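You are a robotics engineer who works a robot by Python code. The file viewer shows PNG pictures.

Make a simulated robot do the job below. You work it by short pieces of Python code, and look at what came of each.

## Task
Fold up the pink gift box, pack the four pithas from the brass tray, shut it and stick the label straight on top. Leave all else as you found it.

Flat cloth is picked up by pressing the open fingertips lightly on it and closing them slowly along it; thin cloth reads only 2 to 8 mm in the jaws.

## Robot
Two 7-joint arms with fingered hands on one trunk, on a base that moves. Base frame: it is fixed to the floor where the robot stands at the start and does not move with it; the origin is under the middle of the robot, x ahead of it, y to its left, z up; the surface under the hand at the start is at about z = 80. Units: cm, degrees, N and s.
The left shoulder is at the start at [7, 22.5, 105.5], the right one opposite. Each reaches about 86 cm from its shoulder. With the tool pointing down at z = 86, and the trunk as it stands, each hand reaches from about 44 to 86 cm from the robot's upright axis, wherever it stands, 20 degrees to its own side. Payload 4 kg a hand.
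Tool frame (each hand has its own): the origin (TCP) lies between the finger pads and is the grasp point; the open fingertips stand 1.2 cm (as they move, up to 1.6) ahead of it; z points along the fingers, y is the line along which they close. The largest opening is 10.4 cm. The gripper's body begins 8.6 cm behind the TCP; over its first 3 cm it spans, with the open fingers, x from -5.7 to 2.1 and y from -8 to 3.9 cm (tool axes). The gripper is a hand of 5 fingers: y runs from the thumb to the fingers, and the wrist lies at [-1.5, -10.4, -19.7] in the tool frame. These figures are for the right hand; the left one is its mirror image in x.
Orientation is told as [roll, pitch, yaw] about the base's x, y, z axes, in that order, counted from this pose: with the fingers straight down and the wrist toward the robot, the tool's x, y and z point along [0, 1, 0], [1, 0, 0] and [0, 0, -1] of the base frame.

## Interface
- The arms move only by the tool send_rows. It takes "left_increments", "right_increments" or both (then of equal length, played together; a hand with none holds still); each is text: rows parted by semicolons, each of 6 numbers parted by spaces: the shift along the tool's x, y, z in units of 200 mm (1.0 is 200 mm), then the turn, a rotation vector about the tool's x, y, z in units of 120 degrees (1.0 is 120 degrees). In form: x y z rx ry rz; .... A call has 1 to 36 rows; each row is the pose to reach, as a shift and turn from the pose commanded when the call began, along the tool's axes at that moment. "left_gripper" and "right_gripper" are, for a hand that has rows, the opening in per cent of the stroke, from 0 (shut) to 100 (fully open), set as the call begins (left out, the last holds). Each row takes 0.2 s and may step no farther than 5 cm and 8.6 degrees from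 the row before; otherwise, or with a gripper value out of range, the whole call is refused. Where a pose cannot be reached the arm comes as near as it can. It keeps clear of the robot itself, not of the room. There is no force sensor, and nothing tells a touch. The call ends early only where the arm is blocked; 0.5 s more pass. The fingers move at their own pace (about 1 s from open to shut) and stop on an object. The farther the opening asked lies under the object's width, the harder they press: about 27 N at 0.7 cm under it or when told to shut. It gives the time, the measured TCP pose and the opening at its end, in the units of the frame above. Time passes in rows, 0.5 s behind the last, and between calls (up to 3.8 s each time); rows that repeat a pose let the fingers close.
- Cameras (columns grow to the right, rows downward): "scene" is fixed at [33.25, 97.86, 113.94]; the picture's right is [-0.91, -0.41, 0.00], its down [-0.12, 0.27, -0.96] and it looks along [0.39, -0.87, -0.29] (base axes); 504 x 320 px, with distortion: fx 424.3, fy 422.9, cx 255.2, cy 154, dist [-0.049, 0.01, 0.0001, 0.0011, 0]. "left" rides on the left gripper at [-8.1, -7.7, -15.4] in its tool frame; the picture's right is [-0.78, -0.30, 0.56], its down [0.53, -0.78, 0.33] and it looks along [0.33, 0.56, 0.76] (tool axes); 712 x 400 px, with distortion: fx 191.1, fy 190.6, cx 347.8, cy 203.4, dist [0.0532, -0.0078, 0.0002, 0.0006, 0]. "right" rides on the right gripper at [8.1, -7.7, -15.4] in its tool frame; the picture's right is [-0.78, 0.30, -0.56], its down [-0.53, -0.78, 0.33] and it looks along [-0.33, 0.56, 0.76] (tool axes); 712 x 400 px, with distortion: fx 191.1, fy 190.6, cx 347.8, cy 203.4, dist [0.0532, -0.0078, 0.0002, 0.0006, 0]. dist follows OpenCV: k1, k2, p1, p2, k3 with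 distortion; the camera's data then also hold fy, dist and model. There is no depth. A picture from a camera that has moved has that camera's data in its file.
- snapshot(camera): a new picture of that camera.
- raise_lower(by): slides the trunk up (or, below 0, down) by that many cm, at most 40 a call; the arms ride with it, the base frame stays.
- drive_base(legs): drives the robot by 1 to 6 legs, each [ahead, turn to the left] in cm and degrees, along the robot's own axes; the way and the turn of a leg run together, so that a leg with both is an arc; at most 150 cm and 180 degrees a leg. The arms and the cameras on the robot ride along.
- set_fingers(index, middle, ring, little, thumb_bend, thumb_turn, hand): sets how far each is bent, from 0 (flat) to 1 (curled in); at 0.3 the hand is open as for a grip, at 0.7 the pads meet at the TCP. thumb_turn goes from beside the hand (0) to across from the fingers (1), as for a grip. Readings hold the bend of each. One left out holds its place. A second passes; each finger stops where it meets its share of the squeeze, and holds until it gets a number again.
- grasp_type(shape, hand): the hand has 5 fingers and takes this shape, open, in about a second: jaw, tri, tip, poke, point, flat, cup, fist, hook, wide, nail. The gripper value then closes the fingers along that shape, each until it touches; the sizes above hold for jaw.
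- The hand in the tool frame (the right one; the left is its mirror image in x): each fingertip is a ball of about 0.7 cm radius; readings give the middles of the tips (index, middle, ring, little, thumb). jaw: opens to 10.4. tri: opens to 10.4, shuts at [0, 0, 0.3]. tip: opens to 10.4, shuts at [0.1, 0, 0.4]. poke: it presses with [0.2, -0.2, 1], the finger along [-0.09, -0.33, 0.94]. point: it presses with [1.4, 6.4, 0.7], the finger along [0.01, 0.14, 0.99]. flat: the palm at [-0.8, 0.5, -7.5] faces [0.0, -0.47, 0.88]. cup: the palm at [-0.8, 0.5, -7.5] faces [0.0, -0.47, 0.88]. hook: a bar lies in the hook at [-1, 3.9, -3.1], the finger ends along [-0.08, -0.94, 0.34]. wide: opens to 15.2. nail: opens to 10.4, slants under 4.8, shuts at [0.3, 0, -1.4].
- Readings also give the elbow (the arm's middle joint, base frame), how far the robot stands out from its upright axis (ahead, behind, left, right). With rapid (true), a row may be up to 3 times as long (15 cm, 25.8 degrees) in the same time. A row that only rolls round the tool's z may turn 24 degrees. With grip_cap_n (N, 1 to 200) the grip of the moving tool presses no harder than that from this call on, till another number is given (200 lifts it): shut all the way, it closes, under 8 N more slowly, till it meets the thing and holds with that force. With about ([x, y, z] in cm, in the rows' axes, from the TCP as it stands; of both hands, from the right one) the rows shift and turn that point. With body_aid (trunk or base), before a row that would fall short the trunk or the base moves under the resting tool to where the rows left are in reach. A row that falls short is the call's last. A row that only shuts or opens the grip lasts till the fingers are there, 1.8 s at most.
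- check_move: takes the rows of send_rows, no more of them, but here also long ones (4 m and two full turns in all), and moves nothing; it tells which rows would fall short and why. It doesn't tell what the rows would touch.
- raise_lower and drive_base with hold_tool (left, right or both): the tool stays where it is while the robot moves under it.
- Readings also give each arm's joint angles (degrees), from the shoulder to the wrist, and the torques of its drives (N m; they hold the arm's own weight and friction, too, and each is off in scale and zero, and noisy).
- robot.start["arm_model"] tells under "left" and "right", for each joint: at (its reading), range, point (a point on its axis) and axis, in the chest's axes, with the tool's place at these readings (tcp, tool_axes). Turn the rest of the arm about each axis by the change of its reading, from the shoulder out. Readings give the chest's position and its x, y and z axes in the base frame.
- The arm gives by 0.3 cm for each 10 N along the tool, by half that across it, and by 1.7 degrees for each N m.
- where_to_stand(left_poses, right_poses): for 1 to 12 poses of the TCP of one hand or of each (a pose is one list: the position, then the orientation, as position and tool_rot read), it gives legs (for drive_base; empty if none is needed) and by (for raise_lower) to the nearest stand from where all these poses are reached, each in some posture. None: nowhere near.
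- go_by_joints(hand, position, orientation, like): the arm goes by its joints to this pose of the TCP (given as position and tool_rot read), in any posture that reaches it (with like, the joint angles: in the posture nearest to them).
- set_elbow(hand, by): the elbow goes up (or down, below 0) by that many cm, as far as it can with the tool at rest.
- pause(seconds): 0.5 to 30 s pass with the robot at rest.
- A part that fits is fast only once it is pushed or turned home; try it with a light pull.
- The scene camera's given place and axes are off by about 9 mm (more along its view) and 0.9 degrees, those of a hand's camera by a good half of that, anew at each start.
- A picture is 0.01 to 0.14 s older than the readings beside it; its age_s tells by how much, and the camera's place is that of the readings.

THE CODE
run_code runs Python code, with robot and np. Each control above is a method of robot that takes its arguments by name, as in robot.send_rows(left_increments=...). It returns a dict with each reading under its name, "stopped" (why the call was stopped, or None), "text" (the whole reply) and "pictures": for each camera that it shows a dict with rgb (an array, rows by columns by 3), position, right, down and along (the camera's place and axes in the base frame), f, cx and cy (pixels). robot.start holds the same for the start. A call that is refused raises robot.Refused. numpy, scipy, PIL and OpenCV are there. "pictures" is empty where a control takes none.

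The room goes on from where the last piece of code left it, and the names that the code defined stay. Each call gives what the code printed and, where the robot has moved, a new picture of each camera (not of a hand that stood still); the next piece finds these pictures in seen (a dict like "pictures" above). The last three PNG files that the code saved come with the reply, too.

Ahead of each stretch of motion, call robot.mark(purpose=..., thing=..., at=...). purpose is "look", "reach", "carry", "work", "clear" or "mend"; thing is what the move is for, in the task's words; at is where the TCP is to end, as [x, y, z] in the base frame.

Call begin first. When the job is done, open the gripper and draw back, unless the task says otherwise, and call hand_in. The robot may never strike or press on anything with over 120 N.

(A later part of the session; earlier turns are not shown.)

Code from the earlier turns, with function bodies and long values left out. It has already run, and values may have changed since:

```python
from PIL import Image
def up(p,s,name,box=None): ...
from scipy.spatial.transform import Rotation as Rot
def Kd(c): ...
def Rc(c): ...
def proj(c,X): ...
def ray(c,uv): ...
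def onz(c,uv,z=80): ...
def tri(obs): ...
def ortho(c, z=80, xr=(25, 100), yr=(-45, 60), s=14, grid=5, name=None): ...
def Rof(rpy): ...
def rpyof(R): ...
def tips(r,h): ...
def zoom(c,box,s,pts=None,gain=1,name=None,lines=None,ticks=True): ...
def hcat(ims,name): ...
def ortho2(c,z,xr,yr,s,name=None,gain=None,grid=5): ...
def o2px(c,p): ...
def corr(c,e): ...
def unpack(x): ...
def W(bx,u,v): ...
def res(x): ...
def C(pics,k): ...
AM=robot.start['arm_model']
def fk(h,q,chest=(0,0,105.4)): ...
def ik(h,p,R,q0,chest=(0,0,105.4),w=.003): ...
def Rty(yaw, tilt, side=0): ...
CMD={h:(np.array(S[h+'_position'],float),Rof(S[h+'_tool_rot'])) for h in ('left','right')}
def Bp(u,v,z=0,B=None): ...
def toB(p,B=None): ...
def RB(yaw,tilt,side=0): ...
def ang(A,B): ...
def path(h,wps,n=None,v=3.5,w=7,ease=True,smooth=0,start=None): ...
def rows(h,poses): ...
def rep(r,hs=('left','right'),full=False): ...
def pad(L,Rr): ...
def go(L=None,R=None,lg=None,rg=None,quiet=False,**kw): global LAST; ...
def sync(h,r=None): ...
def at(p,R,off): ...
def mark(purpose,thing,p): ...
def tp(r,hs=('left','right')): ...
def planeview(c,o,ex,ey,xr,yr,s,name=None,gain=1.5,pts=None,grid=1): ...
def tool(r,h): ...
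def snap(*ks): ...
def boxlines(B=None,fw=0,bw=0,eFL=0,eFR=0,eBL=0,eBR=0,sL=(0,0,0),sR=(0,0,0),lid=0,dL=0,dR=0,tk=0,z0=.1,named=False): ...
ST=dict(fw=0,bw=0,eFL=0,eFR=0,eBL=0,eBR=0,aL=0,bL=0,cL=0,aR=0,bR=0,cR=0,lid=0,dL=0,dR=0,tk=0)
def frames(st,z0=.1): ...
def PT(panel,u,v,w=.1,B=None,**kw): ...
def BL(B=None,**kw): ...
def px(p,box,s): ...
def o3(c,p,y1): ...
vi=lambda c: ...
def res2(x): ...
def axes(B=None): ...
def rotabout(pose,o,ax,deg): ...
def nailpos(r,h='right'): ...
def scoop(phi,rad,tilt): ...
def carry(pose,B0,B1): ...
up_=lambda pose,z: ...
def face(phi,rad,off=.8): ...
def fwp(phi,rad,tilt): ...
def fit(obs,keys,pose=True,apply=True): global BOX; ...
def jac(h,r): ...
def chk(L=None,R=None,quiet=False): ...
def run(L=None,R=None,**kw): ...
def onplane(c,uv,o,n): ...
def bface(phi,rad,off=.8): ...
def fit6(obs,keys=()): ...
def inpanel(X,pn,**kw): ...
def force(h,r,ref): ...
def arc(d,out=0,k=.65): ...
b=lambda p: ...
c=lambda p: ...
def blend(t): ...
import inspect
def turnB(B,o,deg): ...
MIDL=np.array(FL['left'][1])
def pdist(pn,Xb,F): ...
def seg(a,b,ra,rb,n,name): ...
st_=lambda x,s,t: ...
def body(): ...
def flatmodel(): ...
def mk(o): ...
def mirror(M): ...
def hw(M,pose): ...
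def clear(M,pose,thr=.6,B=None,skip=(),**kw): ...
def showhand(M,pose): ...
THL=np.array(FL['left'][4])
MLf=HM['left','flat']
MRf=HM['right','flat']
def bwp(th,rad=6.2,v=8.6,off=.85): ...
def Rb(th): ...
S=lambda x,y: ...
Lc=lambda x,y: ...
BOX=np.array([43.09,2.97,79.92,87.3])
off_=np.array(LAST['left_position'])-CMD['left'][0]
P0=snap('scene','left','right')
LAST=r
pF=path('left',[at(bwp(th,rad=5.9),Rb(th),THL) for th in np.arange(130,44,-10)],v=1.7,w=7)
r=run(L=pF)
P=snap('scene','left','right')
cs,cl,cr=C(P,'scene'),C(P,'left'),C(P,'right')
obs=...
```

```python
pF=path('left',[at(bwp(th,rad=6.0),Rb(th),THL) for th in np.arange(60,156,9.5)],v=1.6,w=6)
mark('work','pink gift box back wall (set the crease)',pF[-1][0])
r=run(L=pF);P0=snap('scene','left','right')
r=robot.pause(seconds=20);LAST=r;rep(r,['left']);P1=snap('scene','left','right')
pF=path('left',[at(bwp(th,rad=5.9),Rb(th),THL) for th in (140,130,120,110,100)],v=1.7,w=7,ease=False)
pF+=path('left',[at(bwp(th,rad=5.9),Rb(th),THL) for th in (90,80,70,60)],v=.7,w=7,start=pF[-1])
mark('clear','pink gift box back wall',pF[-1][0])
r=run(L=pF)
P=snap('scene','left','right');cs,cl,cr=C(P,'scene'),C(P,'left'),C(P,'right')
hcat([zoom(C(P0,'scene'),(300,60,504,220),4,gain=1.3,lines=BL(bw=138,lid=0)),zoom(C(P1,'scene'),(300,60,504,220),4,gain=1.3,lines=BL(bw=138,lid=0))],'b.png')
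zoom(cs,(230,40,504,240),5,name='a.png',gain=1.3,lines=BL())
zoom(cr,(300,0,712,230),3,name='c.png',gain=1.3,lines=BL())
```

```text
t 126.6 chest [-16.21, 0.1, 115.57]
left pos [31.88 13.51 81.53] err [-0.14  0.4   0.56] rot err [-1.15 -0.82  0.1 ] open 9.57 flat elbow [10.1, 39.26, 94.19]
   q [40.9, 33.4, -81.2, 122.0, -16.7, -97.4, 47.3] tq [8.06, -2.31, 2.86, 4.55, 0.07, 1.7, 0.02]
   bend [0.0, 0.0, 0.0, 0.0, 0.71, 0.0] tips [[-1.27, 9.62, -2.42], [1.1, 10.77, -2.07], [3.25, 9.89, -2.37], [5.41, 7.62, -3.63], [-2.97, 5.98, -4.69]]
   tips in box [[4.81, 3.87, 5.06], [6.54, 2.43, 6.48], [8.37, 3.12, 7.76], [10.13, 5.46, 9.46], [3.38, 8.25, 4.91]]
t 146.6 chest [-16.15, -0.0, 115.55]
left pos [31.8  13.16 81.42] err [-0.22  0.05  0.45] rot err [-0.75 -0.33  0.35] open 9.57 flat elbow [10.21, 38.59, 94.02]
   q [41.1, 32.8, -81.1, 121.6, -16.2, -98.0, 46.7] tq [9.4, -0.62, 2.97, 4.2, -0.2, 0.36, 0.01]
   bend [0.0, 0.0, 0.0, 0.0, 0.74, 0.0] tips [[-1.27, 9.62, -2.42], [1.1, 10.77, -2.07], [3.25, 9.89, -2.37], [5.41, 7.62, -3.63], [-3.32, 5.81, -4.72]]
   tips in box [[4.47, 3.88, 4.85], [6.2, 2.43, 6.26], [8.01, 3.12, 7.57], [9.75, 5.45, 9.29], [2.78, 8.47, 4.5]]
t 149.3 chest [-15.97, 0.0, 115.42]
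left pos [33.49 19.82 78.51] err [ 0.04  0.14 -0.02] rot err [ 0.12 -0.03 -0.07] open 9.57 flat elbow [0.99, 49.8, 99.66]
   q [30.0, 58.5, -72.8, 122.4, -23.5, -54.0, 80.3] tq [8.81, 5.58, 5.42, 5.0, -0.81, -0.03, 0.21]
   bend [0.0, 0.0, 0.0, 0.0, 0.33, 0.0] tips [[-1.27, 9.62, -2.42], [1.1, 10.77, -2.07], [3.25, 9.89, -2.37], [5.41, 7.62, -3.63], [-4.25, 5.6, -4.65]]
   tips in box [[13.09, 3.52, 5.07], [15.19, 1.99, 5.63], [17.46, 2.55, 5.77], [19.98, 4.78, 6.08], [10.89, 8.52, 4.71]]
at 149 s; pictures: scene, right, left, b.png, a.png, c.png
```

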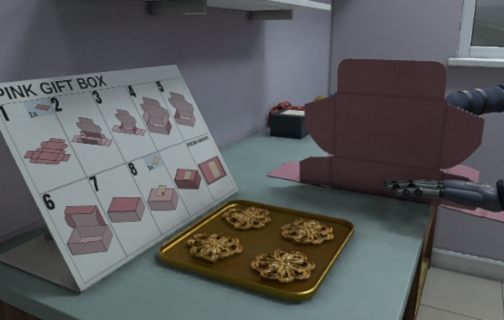

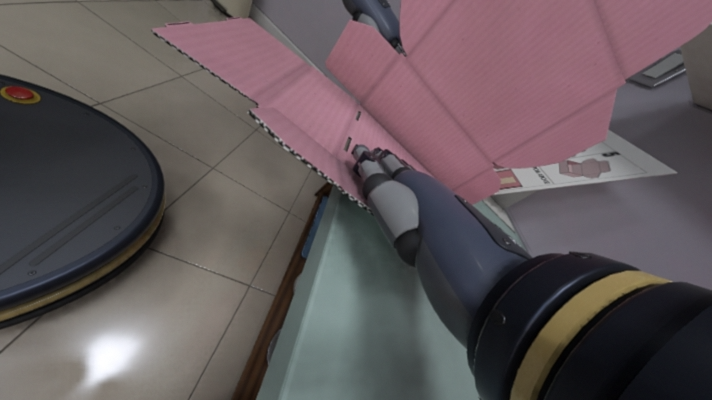

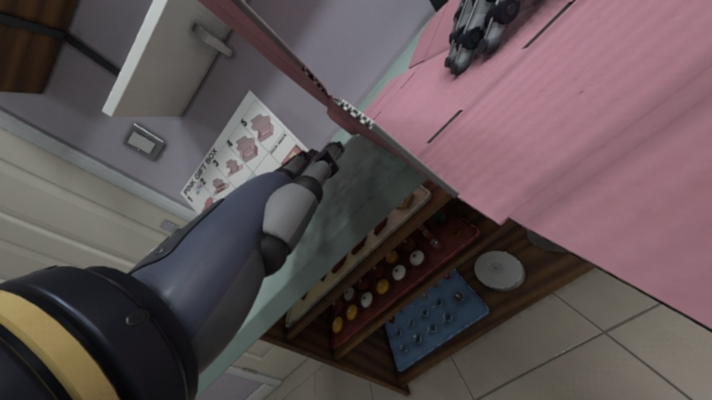

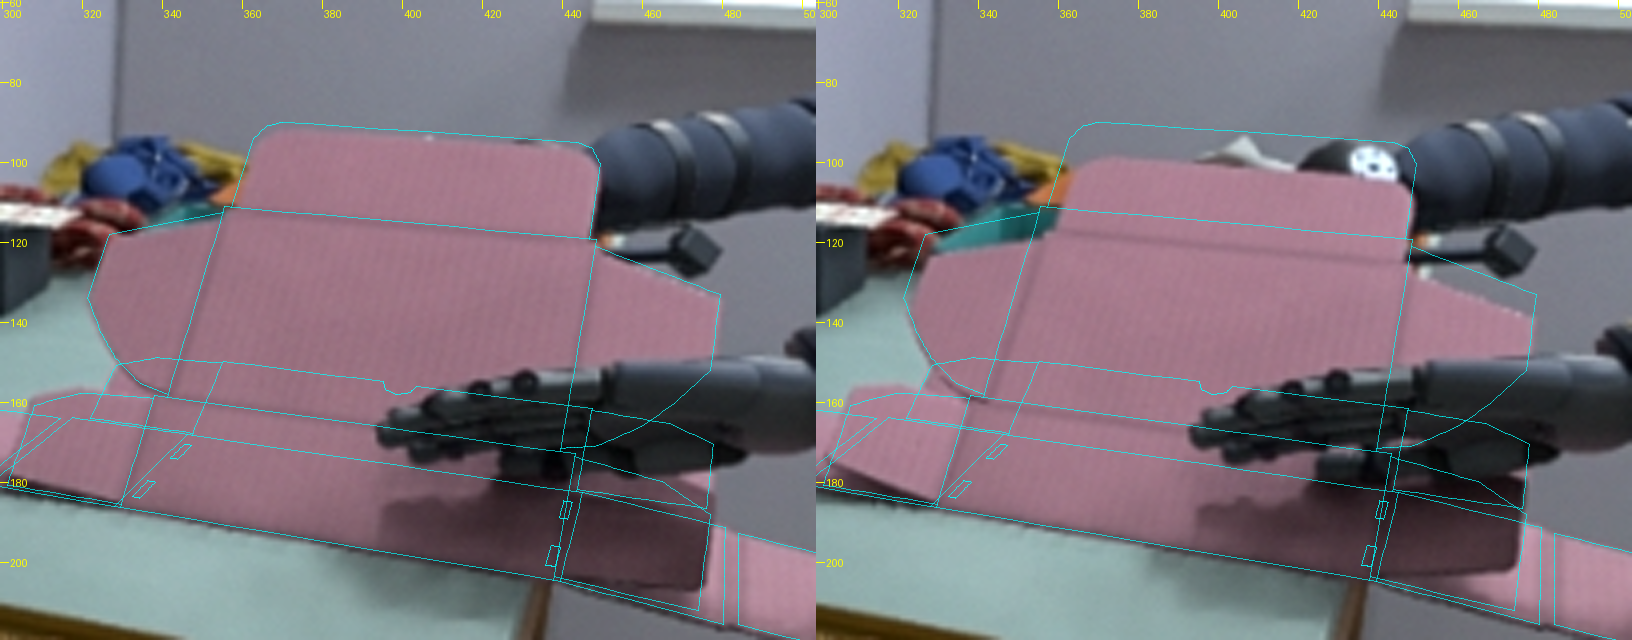

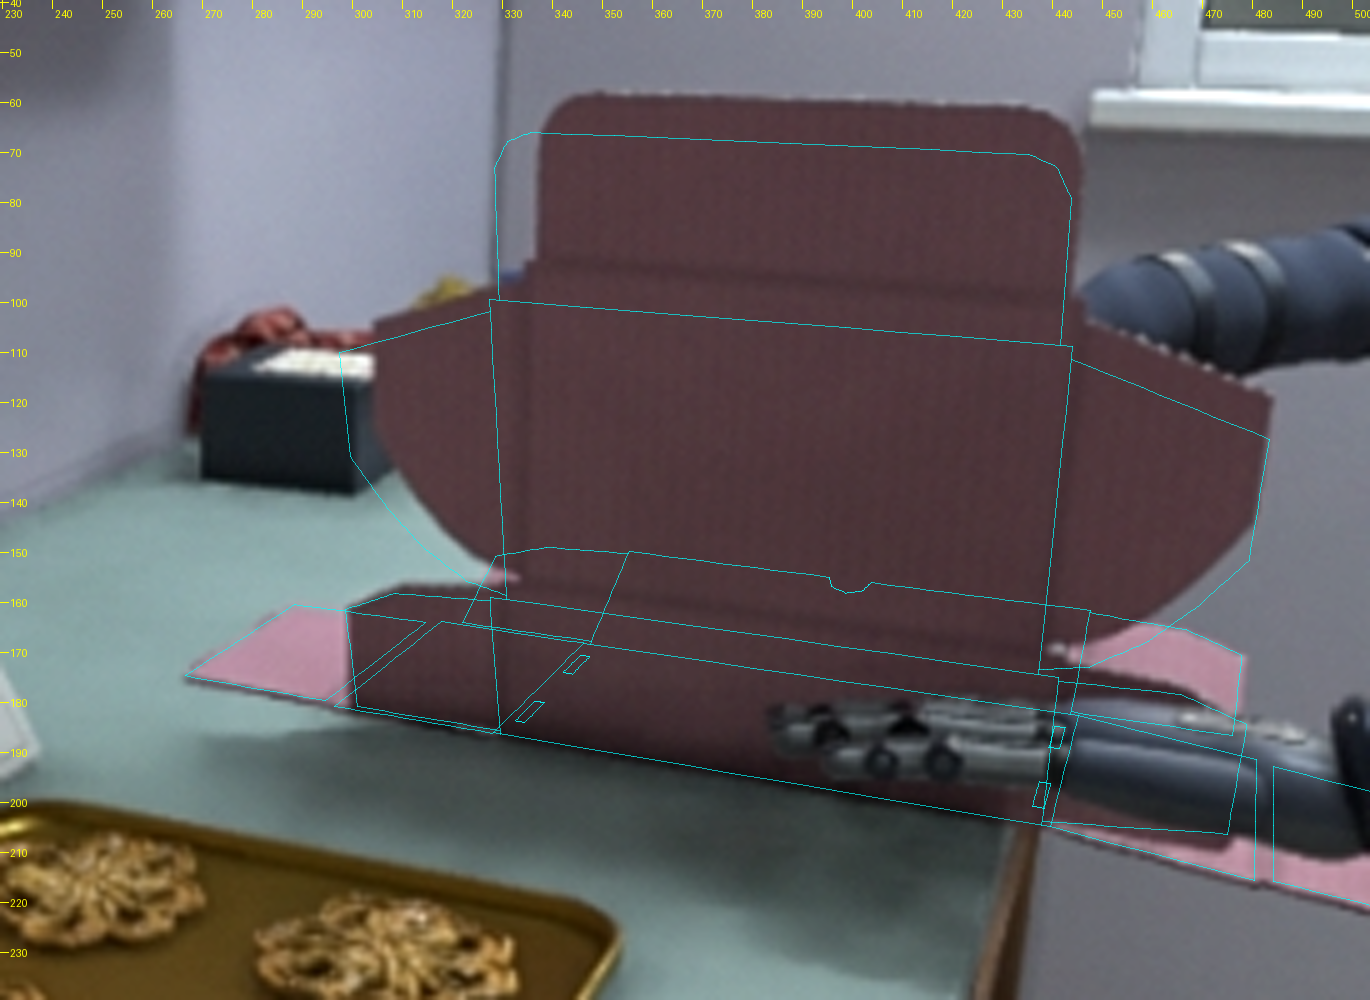

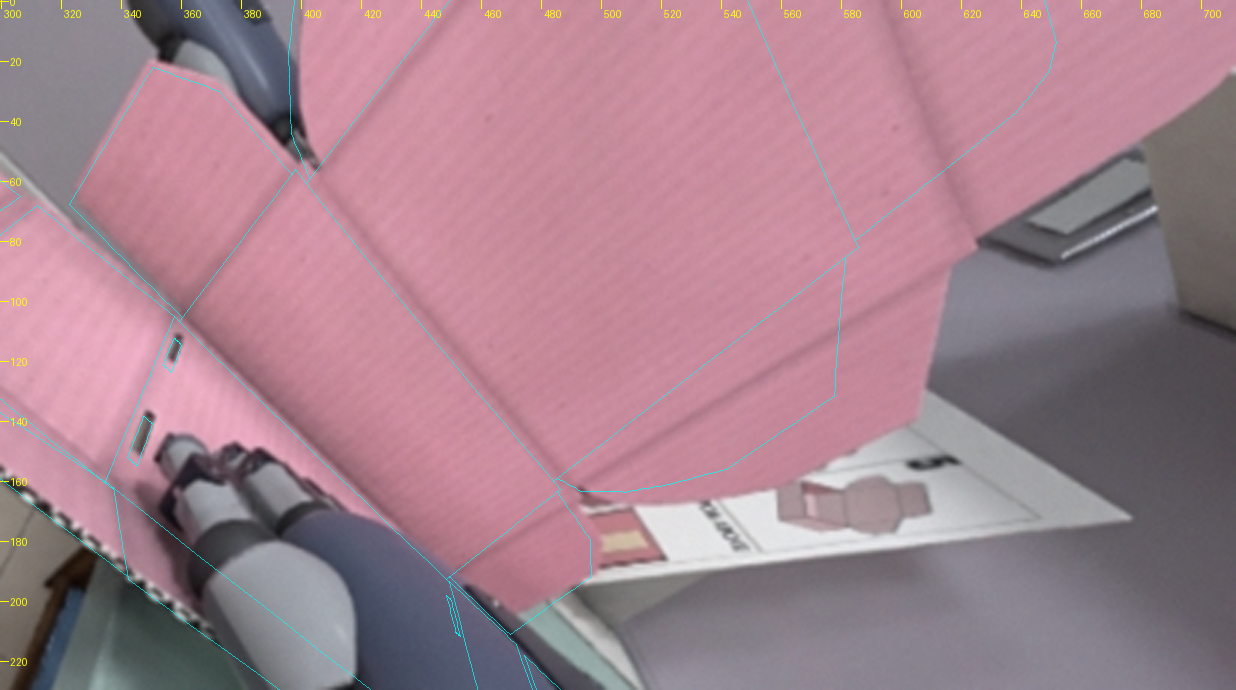

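```python
ST.update(bw=81,eBL=0,eBR=-5)
Rc=lambda x,y:px((x,y),(300,0),3)
obs=[(cs,'lid',(14.74,-10.8),S(520,578)),(cs,'lid',(28.8,-10.55),S(525,262)),(cs,'lid',(28.8,10.55),S(1084,300)),(cs,'base',(7.25,-11.4),S(497,732)),
(cl,'lid',(14.74,10.9),(328,101)),(cl,'eBL',(7.45,18.05),(457,195)),(cr,'lid',(28.8,-10.55),Rc(976,247)),(cr,'lid',(14.74,10.9),Rc(316,172)),(cr,'lid',(14.74,-10.9),Rc(580,493)),(cr,'eBL',(7.45,18.05),Rc(75,200)),(cr,'eBR',(7.45,-18.05),Rc(523,611))]
fit(obs,['bw','lid','eBL','eBR'],pose=False);rep(LAST,['right'])
```

```text
Traceback (most recent call last):
  File "code31", line 18, in fit
    s=least_squares(f,x0,loss='soft_l1');B,k=un(s.x)
  File "code31", line 16, in f
    return np.concatenate([one(c,pn,uv,p,B,F) for c,pn,uv,p in obs]+[(x-x0)*.003])
                           ~~~^^^^^^^^^^^^^^^
  File "code31", line 11, in one
    if np.ndim(uv)==1: return proj(c,Wd(uv))-np.array(p)
                              ~~~~^^^^^^^^^^
  File "code2", line 9, in proj
    Y=(X-c['position'])@Rc(c).T
                        ~~^^^
TypeError: <lambda>() missing 1 required positional argument: 'y'
at 149 s; pictures: none, as the robot has not moved
```

```python
def Rc(c): return np.array([c['right'],c['down'],c['along']])
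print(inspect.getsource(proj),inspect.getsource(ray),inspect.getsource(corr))
fit(obs,['bw','lid','eBL','eBR'],pose=False);rep(LAST,['right'])
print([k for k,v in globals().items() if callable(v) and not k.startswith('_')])
```

```text
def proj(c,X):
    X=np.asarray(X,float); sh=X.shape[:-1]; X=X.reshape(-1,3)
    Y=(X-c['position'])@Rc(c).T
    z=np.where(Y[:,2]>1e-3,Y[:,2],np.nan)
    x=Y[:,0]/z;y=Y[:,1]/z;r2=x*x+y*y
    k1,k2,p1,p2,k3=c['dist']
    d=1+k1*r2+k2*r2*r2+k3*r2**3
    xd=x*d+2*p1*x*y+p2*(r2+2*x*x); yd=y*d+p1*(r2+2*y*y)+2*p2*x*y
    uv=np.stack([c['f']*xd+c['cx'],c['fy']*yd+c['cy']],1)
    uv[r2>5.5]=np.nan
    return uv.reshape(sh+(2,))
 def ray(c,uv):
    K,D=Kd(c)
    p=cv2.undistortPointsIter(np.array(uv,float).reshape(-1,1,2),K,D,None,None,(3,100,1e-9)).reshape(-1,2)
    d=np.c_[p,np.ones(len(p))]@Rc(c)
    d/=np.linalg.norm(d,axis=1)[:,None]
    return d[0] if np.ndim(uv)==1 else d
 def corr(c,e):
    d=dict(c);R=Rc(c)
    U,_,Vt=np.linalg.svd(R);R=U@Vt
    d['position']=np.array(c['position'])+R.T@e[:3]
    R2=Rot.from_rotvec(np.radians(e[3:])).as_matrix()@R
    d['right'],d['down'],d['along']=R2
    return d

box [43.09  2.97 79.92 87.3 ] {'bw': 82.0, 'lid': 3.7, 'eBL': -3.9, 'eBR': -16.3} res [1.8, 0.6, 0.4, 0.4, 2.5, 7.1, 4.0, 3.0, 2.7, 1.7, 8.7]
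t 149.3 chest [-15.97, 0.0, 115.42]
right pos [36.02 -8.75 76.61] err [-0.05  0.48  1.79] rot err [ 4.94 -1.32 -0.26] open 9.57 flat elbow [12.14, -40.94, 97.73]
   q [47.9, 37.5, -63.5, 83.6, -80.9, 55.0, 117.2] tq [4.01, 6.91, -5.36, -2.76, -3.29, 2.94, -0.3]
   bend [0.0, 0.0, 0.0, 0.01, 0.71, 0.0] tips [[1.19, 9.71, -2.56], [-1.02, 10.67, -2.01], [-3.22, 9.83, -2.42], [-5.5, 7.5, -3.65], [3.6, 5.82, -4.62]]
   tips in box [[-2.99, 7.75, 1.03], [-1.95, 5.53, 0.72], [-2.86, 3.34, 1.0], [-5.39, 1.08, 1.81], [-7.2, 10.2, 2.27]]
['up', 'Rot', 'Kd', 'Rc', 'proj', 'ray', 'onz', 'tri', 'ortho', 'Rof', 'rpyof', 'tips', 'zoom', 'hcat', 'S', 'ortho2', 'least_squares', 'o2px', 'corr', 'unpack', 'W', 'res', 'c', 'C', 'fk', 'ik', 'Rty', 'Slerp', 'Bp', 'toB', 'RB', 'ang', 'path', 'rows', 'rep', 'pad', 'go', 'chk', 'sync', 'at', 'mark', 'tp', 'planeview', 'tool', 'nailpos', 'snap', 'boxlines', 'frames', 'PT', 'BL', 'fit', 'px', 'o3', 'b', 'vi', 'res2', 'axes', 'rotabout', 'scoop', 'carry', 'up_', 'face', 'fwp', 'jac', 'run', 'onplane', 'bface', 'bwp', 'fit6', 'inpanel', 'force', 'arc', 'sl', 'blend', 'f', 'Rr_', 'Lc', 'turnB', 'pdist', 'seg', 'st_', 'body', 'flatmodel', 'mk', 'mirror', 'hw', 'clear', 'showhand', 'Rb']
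at 149 s; pictures: none, as the robot has not moved
```

```python
pF=path('left',[at(bwp(th,rad=6.0),Rb(th),THL) for th in np.arange(70,156,9.4)],v=1.7,w=6)
mark('work','pink gift box back wall (set the crease)',pF[-1][0])
r=run(L=pF,quiet=True)
r=robot.pause(seconds=12);LAST=r;rep(r,['left'])
pF=path('left',[at(bwp(th,rad=5.9),Rb(th),THL) for th in (140,130,120,110,104)],v=1.7,w=7,ease=False)
pF+=path('left',[at(bwp(th,rad=5.9),Rb(th),THL) for th in (96,88,80,72)],v=.8,w=7,start=pF[-1])
mark('clear','pink gift box back wall',pF[-1][0])
r=run(L=pF)
P=snap('scene','left','right');cs,cl,cr=C(P,'scene'),C(P,'left'),C(P,'right')
ST.update(bw=88,eBL=-8,eBR=-16)
zoom(cs,(230,40,504,240),5,name='a.png',gain=1.3,lines=BL())
zoom(cl,(0,0,712,400),2,name='b.png',gain=1.3,lines=BL())
zoom(cr,(300,0,712,230),3,name='c.png',gain=1.3,lines=BL())
```

```text
t 163.4 chest [-16.08, 0.02, 115.51]
left pos [32.   13.34 81.31] err [-0.03  0.21  0.32] rot err [-0.48 -0.25  0.04] open 9.57 flat elbow [10.44, 38.54, 93.75]
   q [40.8, 32.8, -80.7, 121.4, -16.4, -97.6, 46.2] tq [9.07, -0.43, 3.43, 4.72, -0.42, 0.59, 0.11]
   bend [0.0, 0.0, 0.0, 0.0, 0.71, 0.01] tips [[-1.27, 9.62, -2.42], [1.1, 10.77, -2.07], [3.25, 9.89, -2.37], [5.41, 7.62, -3.63], [-3.18, 6.05, -4.71]]
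   tips in box [[4.6, 3.72, 4.72], [6.32, 2.26, 6.13], [8.13, 2.94, 7.44], [9.88, 5.25, 9.18], [2.98, 8.07, 4.51]]
t 165.6 chest [-15.93, 0.07, 115.59]
left pos [33.43 19.07 79.53] err [-0.08  0.1   0.04] rot err [-0.18 -0.18  0.22] open 9.57 flat elbow [1.87, 49.06, 99.56]
   q [31.4, 57.6, -73.1, 123.5, -21.4, -56.1, 75.8] tq [8.27, 4.95, 5.73, 4.97, -0.95, 0.2, 0.23]
   bend [0.0, 0.0, 0.0, 0.0, 0.7, 0.0] tips [[-1.27, 9.62, -2.42], [1.1, 10.77, -2.07], [3.25, 9.89, -2.37], [5.41, 7.62, -3.63], [-4.0, 5.78, -4.69]]
   tips in box [[11.94, 3.6, 5.94], [13.98, 2.04, 6.59], [16.25, 2.57, 6.84], [18.79, 4.76, 7.27], [10.03, 8.46, 5.63]]
at 166 s; pictures: scene, right, left, a.png, b.png, c.png
```

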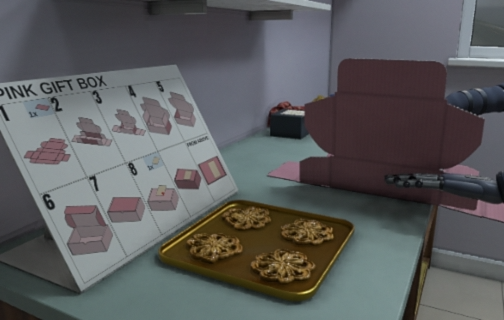

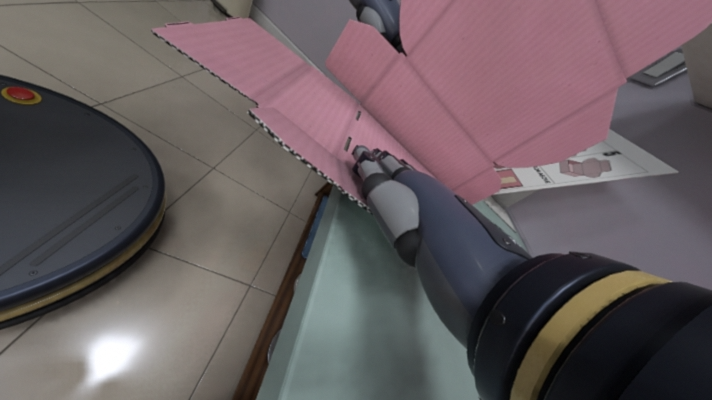

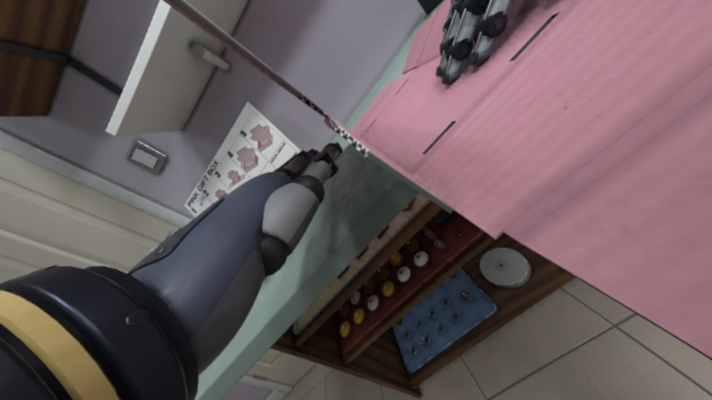

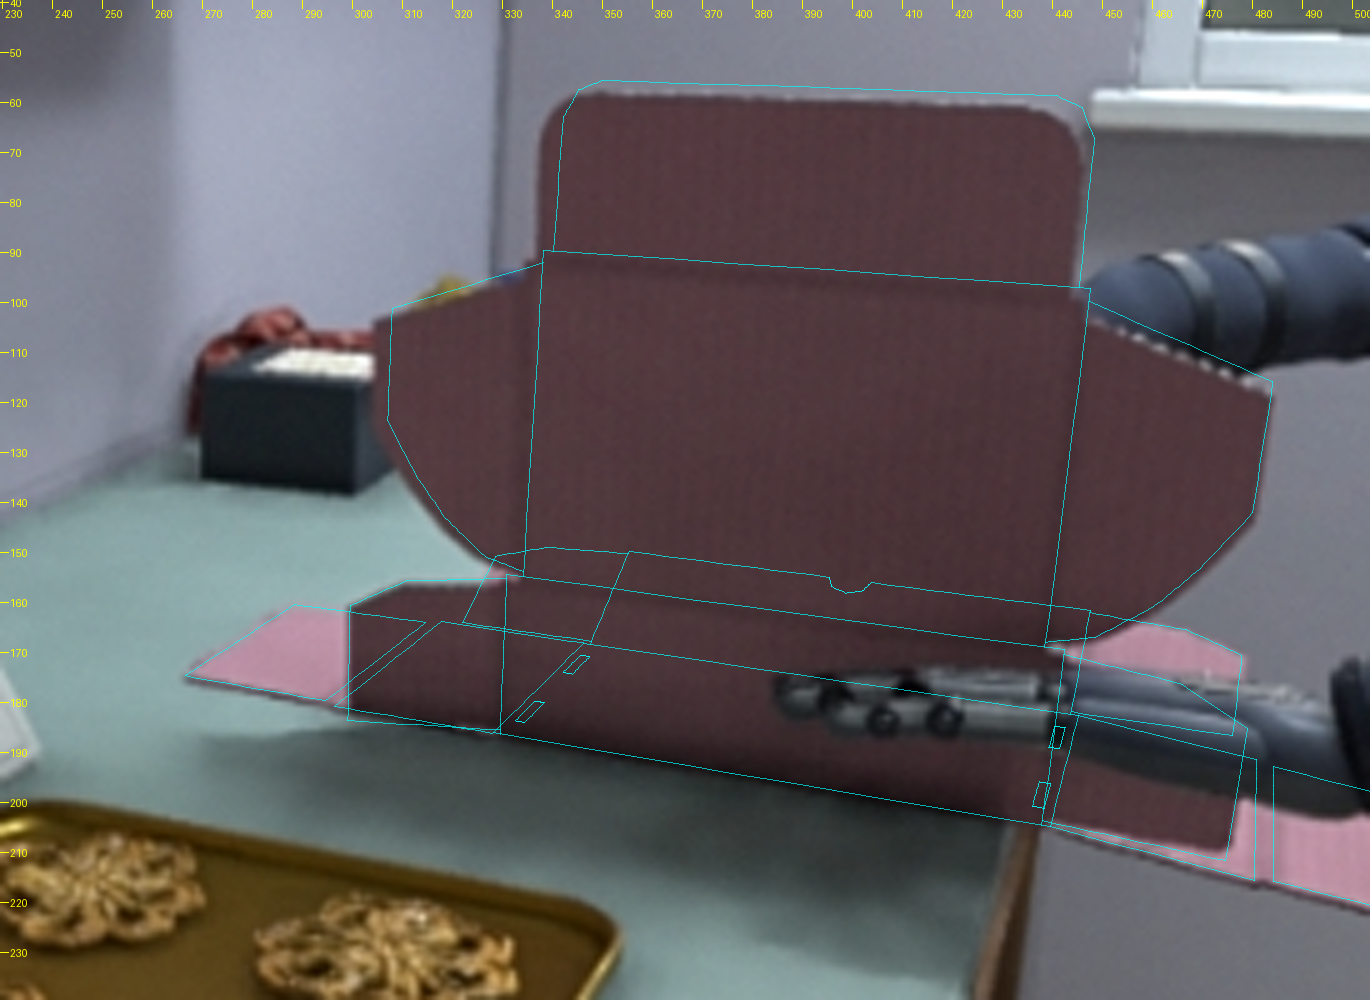

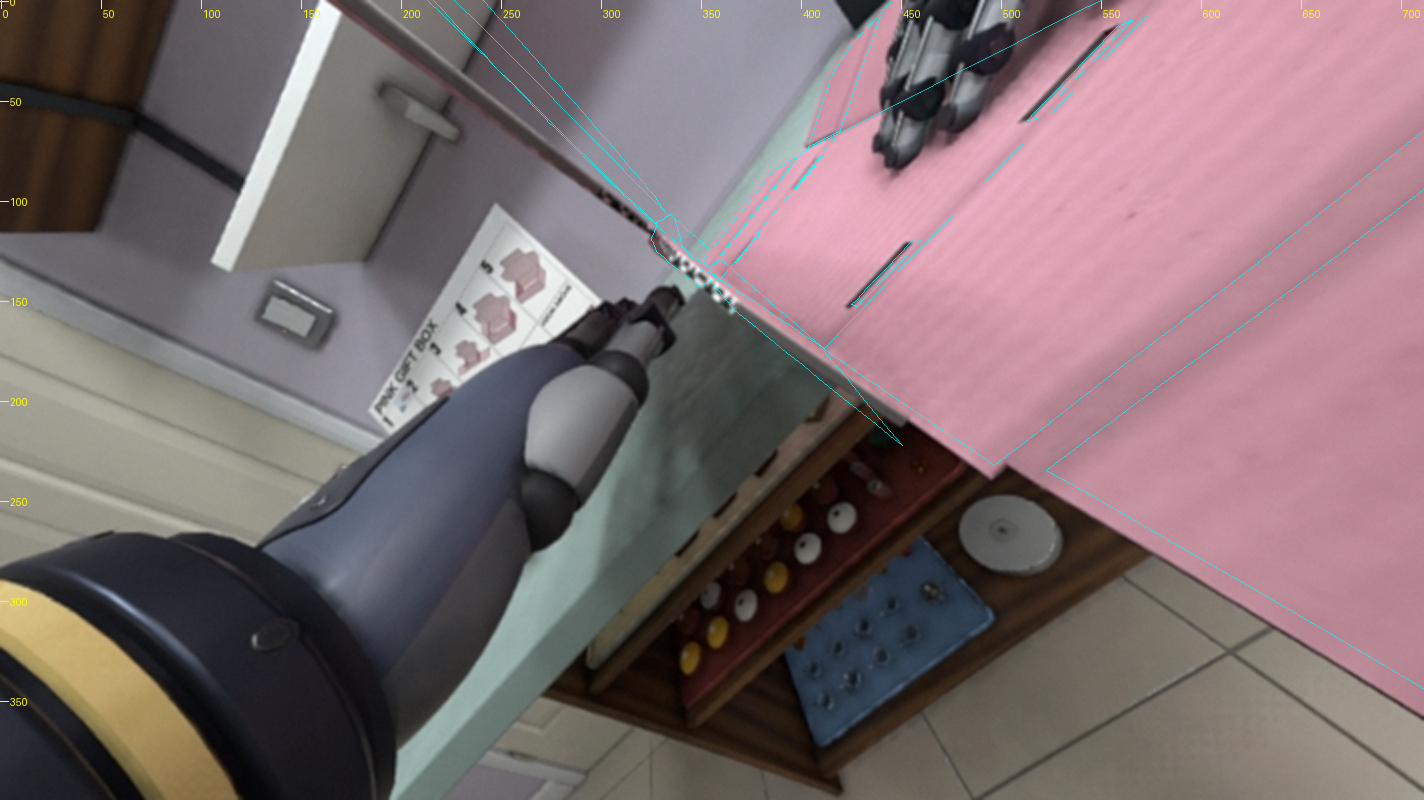

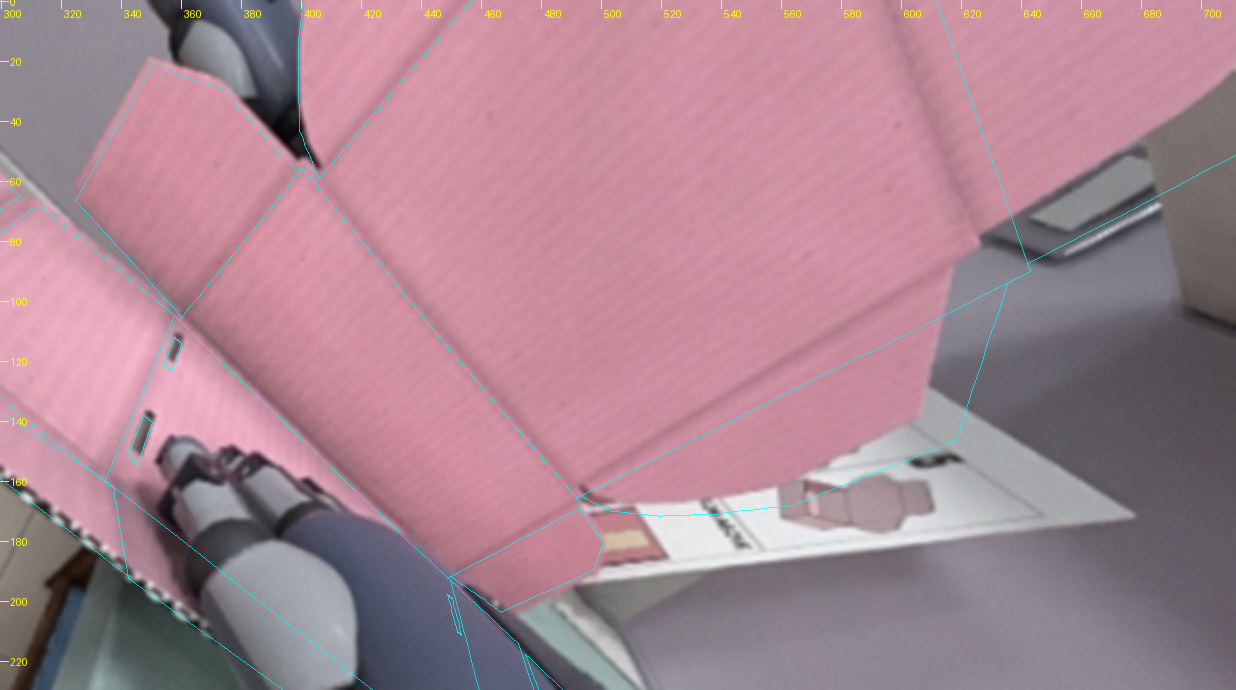

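```python
ST.update(bw=82,lid=3.7,eBL=-4,eBR=0)
I1=zoom(cs,(285,145,345,200),12,gain=1.8,lines=BL());I2=zoom(cs,(285,145,345,200),12,gain=1.8);hcat([I1,I2],'a.png')
I1=zoom(cr,(430,150,520,220),8,gain=1.2,lines=BL());I2=zoom(cr,(430,150,520,220),8,gain=1.2);hcat([I1,I2],'b.png')
I1=zoom(cl,(310,100,470,230),5,gain=1.3,lines=BL());I2=zoom(cl,(310,100,470,230),5,gain=1.3);hcat([I1,I2],'c.png')
```

```text
at 166 s; pictures: a.png, b.png, c.png
```

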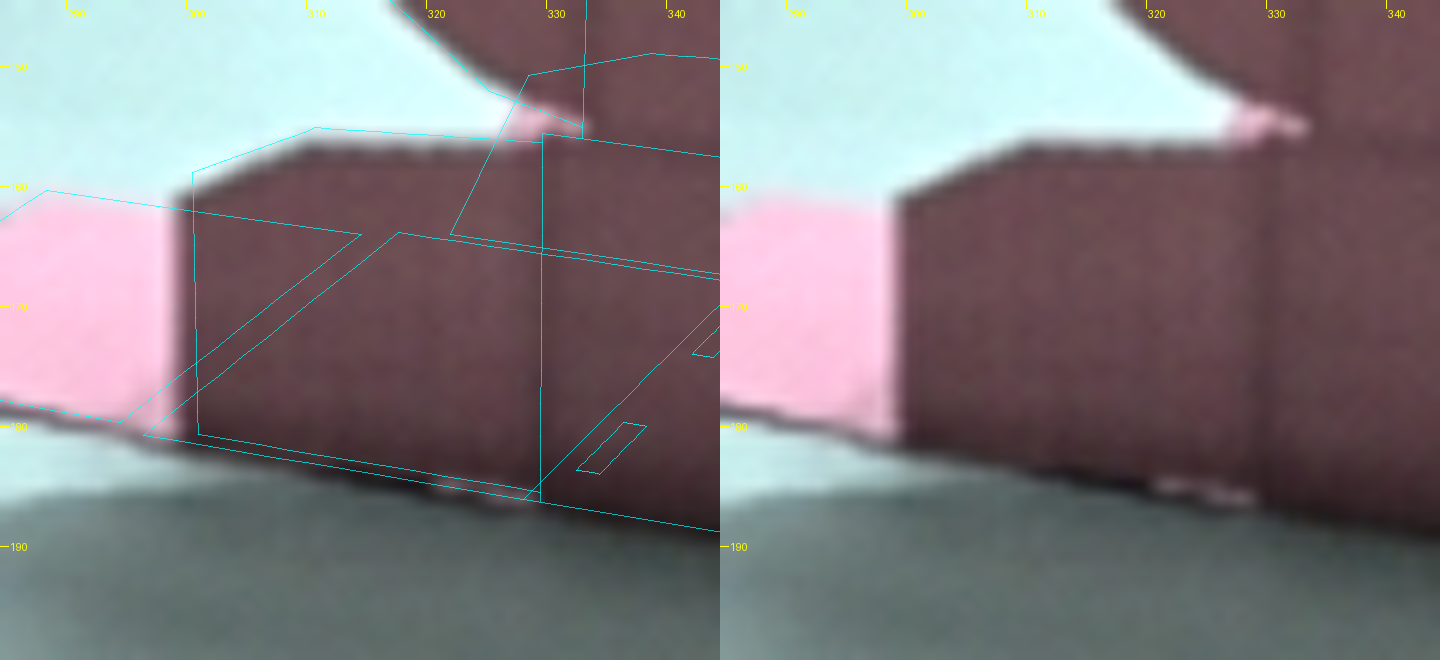

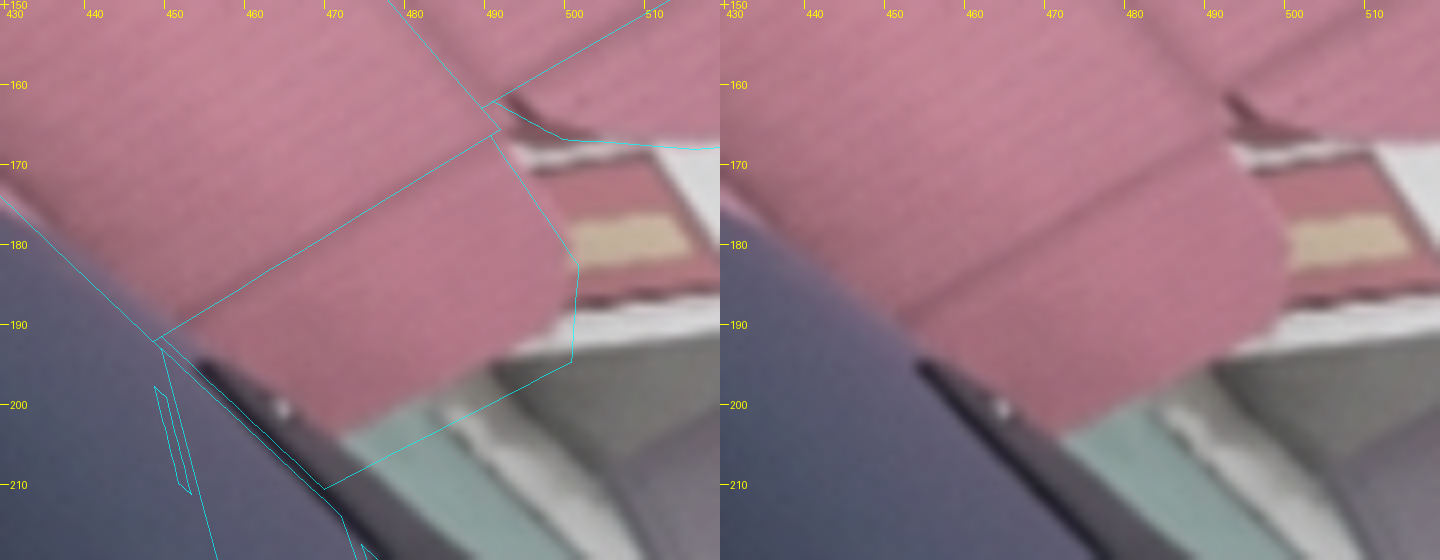

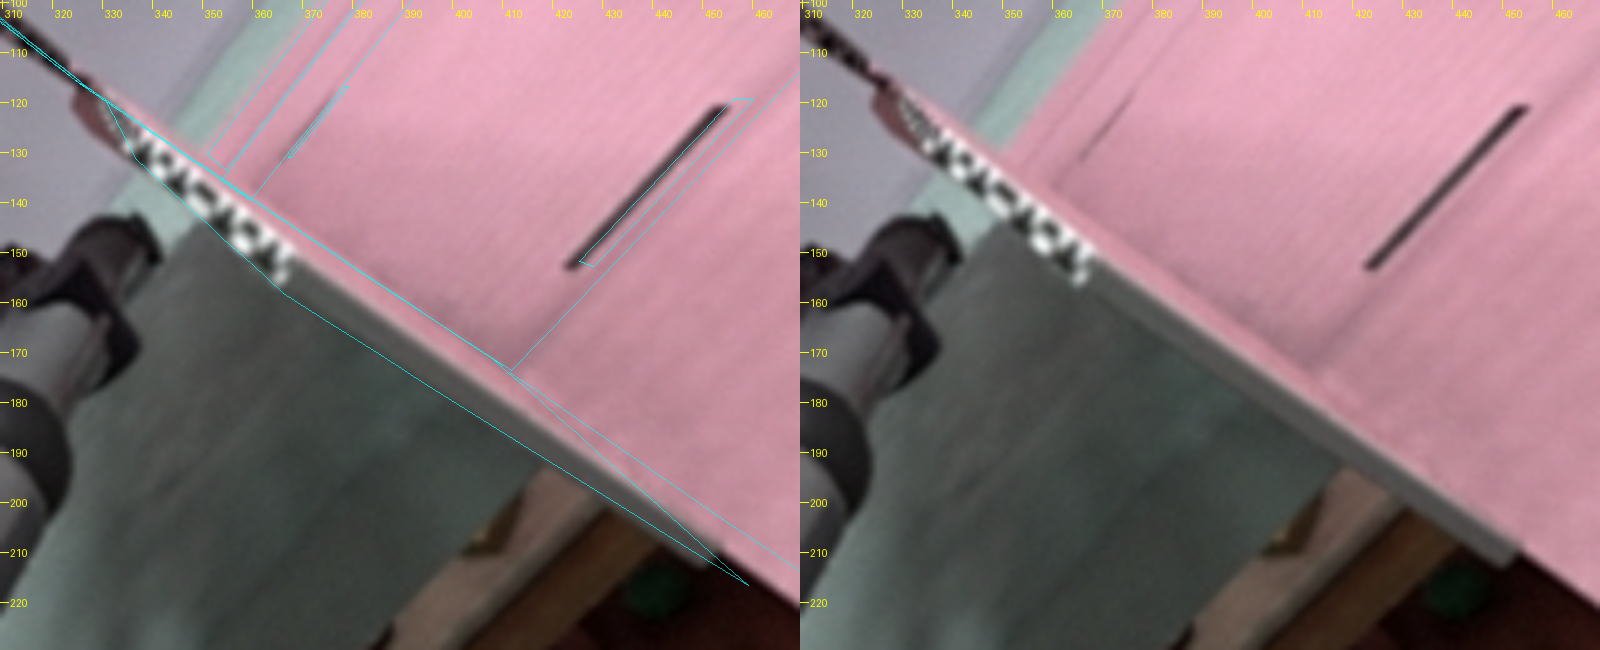

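```python
ST.update(bw=82,lid=3.7,eBL=-3,eBR=-9,fw=25,aL=-6)
def RH(yaw,pitch,roll=0):
    """hand's long (flat) axis: yaw, pitch down, roll about it (+: left thumb down / right thumb up)"""
    return Rot.from_euler('ZYX',[yaw,pitch,roll],degrees=True).as_matrix()@Rty(0,39.5)
def show(pl,M,off,thr=.6,B=None,**kw):
    for p in pl: print(np.round(toB(p[0]+p[1]@off,B),1),clear(M,p,thr,B,**kw))
yb=BOX[3]-90
holdL=at(Bp(3.2,2.5,.85),RH(yb,65,-90),MIDL)
w=[at(Bp(14,15,6.5),RH(-10,10,-10),MIDL),at(Bp(12.5,20,6.2),RH(-10,10,-35),MIDL),at(Bp(6,20.2,6.2),RH(-6,11,-62),MIDL),at(Bp(3.4,14,6.2),RH(yb,25,-85),MIDL),at(Bp(3.2,5,3.8),RH(yb,57,-90),MIDL),up_(holdL,.6)]
pL=path('left',w,smooth=.7,w=7.5)+[up_(holdL,-.4),up_(holdL,-1.0),up_(holdL,-1.2)]
print(chk(L=pL));show(pL,MLf,MIDL)
def hh(M1,p1,M2,p2):
    A,Bq=hw(M1,p1),hw(M2,p2);D=np.linalg.norm(A[:,None]-Bq[None],axis=2)-M1['r'][:,None]-M2['r'][None];i,j=np.unravel_index(D.argmin(),D.shape);return round(float(D[i,j]),1),M1['n'][i],M2['n'][j]
print(min(hh(MLf,p,MRf,tool(LAST,'right')) for p in pL))
```

```text
25 rows: left hand would fall short: row 14, 15, 16, 17, 18, 19, 20, 21, 22, 23, 24, 25 (row 14: the arm would meet the robot's body; short by 2.1 cm and 6.0 degrees; another posture of the arm reaches the last pose; with body_aid the robot looks for a place from which the rows are in reach)
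False
[13.8  3.6  6.3] {}
[13.8  6.9  6.5] {}
[13.9 10.2  6.5] {'th-eBL-': 0.4}
[13.9 13.4  6.5] {}
[13.8 15.7  6.6] {}
[13.4 17.2  6.5] {}
[13.  18.7  6.4] {}
[12.2 19.8  6.3] {}
[10.7 20.   6.3] {}
[ 9.1 20.   6.4] {}
[ 7.3 20.1  6.3] {}
[ 6.  19.5  6.2] {}
[ 5.3 17.9  6.2] {}
[ 4.7 16.3  6.2] {}
[ 3.9 14.7  6.2] {}
[ 3.4 12.9  5.8] {}
[ 3.4 10.8  5.2] {}
[3.3 8.7 4.6] {}
[3.3 6.8 4.1] {}
[3.2 4.8 3.3] {}
[3.2 3.2 2.1] {}
[3.2 2.5 1.4] {'ring-base+': 0.6, 'mid-base+': 0.6}
[3.2 2.5 0.4] {'ring-base+': -0.4, 'mid-base+': -0.4, 'ring-table': -0.3, 'mid-table': -0.3}
[ 3.2  2.5 -0.2] {'lit-base+': 0.3, 'ring-base-': -0.5, 'mid-base-': -0.5, 'lit-table': 0.4, 'ring-table': -0.7, 'mid-table': -0.7}
[ 3.2  2.5 -0.4] {'lit-base+': 0.1, 'ring-base-': -0.3, 'mid-base-': -0.3, 'lit-table': 0.2, 'ring-table': -0.7, 'mid-table': -0.7}
(3.4, np.str_('lit'), np.str_('mid'))
at 166 s; pictures: scene
```

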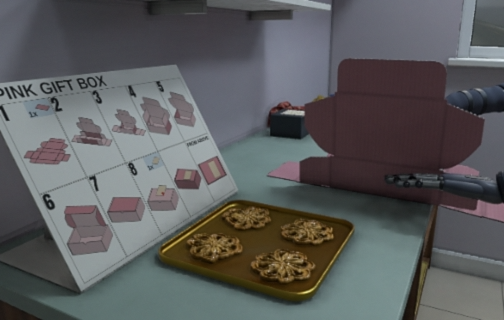

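```python
def mkL(y1,u1,r3,r4):
    w=[at(Bp(14.4,15,6.5),RH(-10,10,-5),MIDL),at(Bp(12,19.6,6.2),RH(-18,10,-20),MIDL),at(Bp(5,19.3,6.2),RH(y1,12,r3),MIDL),at(Bp(u1,12,6.2),RH(y1*.7,28,r4),MIDL),at(Bp(2.8,5,4),RH(yb-2,55,-85),MIDL),up_(holdL,.6)]
    return path('left',w,smooth=.7,w=7.5)+[up_(holdL,-.4),up_(holdL,-1.0),up_(holdL,-1.2)]
for a in [(-20,1.5,-40,-60),(-25,1,-50,-70),(-15,2,-30,-55)]:
    pL=mkL(*a);print(a,chk(L=pL))
print(chk(L=[holdL]))
q=np.array(LAST['left_joint angles']);ch=np.array(LAST['chest position'])
for p,R in pL:
    q,e=ik('left',p,R,q,ch);print(np.round(p+R@[1.5,-10.4,-19.7],1),np.round(q),round(e,2))
print(AM['left']['range'])
```

```text
24 rows: every row is in reach
(-20, 1.5, -40, -60) True
25 rows: every row is in reach
(-25, 1, -50, -70) True
25 rows: every row is in reach
(-15, 2, -30, -55) True
1 rows: every row is in reach
True
[13.7 22.4 92.1] [ 29.  59. -73. 126. -24. -57.  78.] 0.0
[10.4 22.7 92. ] [ 25.  61. -73. 130. -29. -59.  84.] 0.0
[ 7.  23.  91.8] [ 20.  63. -74. 134. -35. -60.  91.] 0.0
[ 3.7 23.2 91.6] [ 15.  65. -76. 137. -42. -62.  97.] 0.0
[ 1.2 23.8 91.5] [ 11.  68. -77. 139. -48. -60. 105.] 0.0
[-0.5 24.5 91.3] [  8.  70. -78. 140. -53. -56. 113.] 0.0
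[-1.5 23.4 91.2] [  7.  68. -79. 140. -55. -55. 116.] 0.0
[-1.7 20.3 91.5] [  7.  61. -79. 141. -52. -59. 113.] 0.0
[-1.6 17.3 92. ] [  7.  53. -79. 141. -48. -63. 110.] 0.0
[-0.1 15.3 93.3] [  9.  48. -77. 141. -40. -66. 109.] 0.0
[ 2.  13.8 95. ] [ 12.  44. -74. 142. -31. -70. 110.] 0.0
[ 4.1 12.5 96.6] [ 15.  40. -71. 141. -22. -73. 111.] 0.0
[ 6.3 11.2 98.2] [ 17.  36. -67. 140. -14. -76. 113.] 0.0
[ 8.5 10.3 99.6] [ 19.  32. -63. 138.  -7. -80. 115.] 0.0
[ 10.9   9.7 100.9] [ 21.  29. -59. 136.  -0. -83. 117.] 0.0
[ 13.3   9.1 102.1] [ 23.  25. -54. 133.   5. -87. 120.] 0.0
[ 15.8   8.6 103.4] [ 25.  22. -50. 130.  10. -90. 122.] 0.0
[ 18.3   8.2 104.6] [ 27.  18. -47. 126.  14. -93. 125.] 0.0
[ 21.    7.9 105.7] [ 29.  15. -43. 122.  18. -95. 127.] 0.0
[ 24.3   7.6 106.2] [ 31.  12. -40. 115.  21. -97. 129.] 0.0
[ 27.2   7.3 106.2] [ 33.  10. -38. 109.  24. -98. 130.] 0.0
[ 28.6   7.3 106.1] [ 34.   9. -37. 106.  25. -99. 130.] 0.0
[ 28.6   7.3 105.1] [ 33.   9. -37. 106.  24. -97. 130.] 0.0
[ 28.6   7.3 104.5] [ 33.   9. -38. 105.  24. -96. 130.] 0.0
[ 28.6   7.3 104.3] [ 32.   9. -38. 105.  24. -96. 130.] 0.0
[[-66.0, 170.0], [-23.0, 147.0], [-147.0, 147.0], [2.0, 144.0], [-164.0, 164.0], [-115.0, 115.0], [-172.0, 172.0]]
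at 166 s; pictures: scene
```

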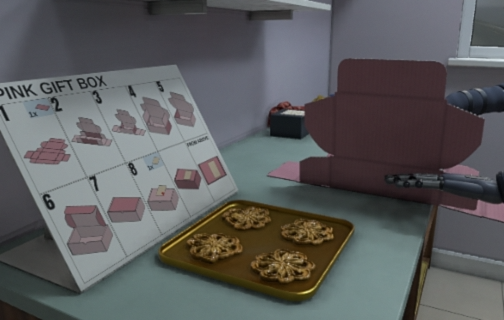

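```python
def armpts(h,pose,q0,ch):
    q,e=ik(h,pose[0],pose[1],q0,ch);a,Bm,J=fk(h,q,ch);return q,e,J
q,e,J=armpts('left',tool(LAST,'left'),np.array(LAST['left_joint angles']),ch);print(np.round(np.array(J,dtype=object if False else float),1) if not isinstance(J,dict) else J);print(LAST['left_elbow'])
```

```text
[[ -9.   15.6 115.6]
 [ -9.   22.6 115.6]
 [ -6.2  30.9 111. ]
 [  1.6  49.3  99.3]
 [  6.8  41.3  96.1]
 [ 15.2  22.4  92.1]
 [ 20.2  21.7  89.8]]
[1.87, 49.06, 99.56]
at 166 s; pictures: none, as the robot has not moved
```

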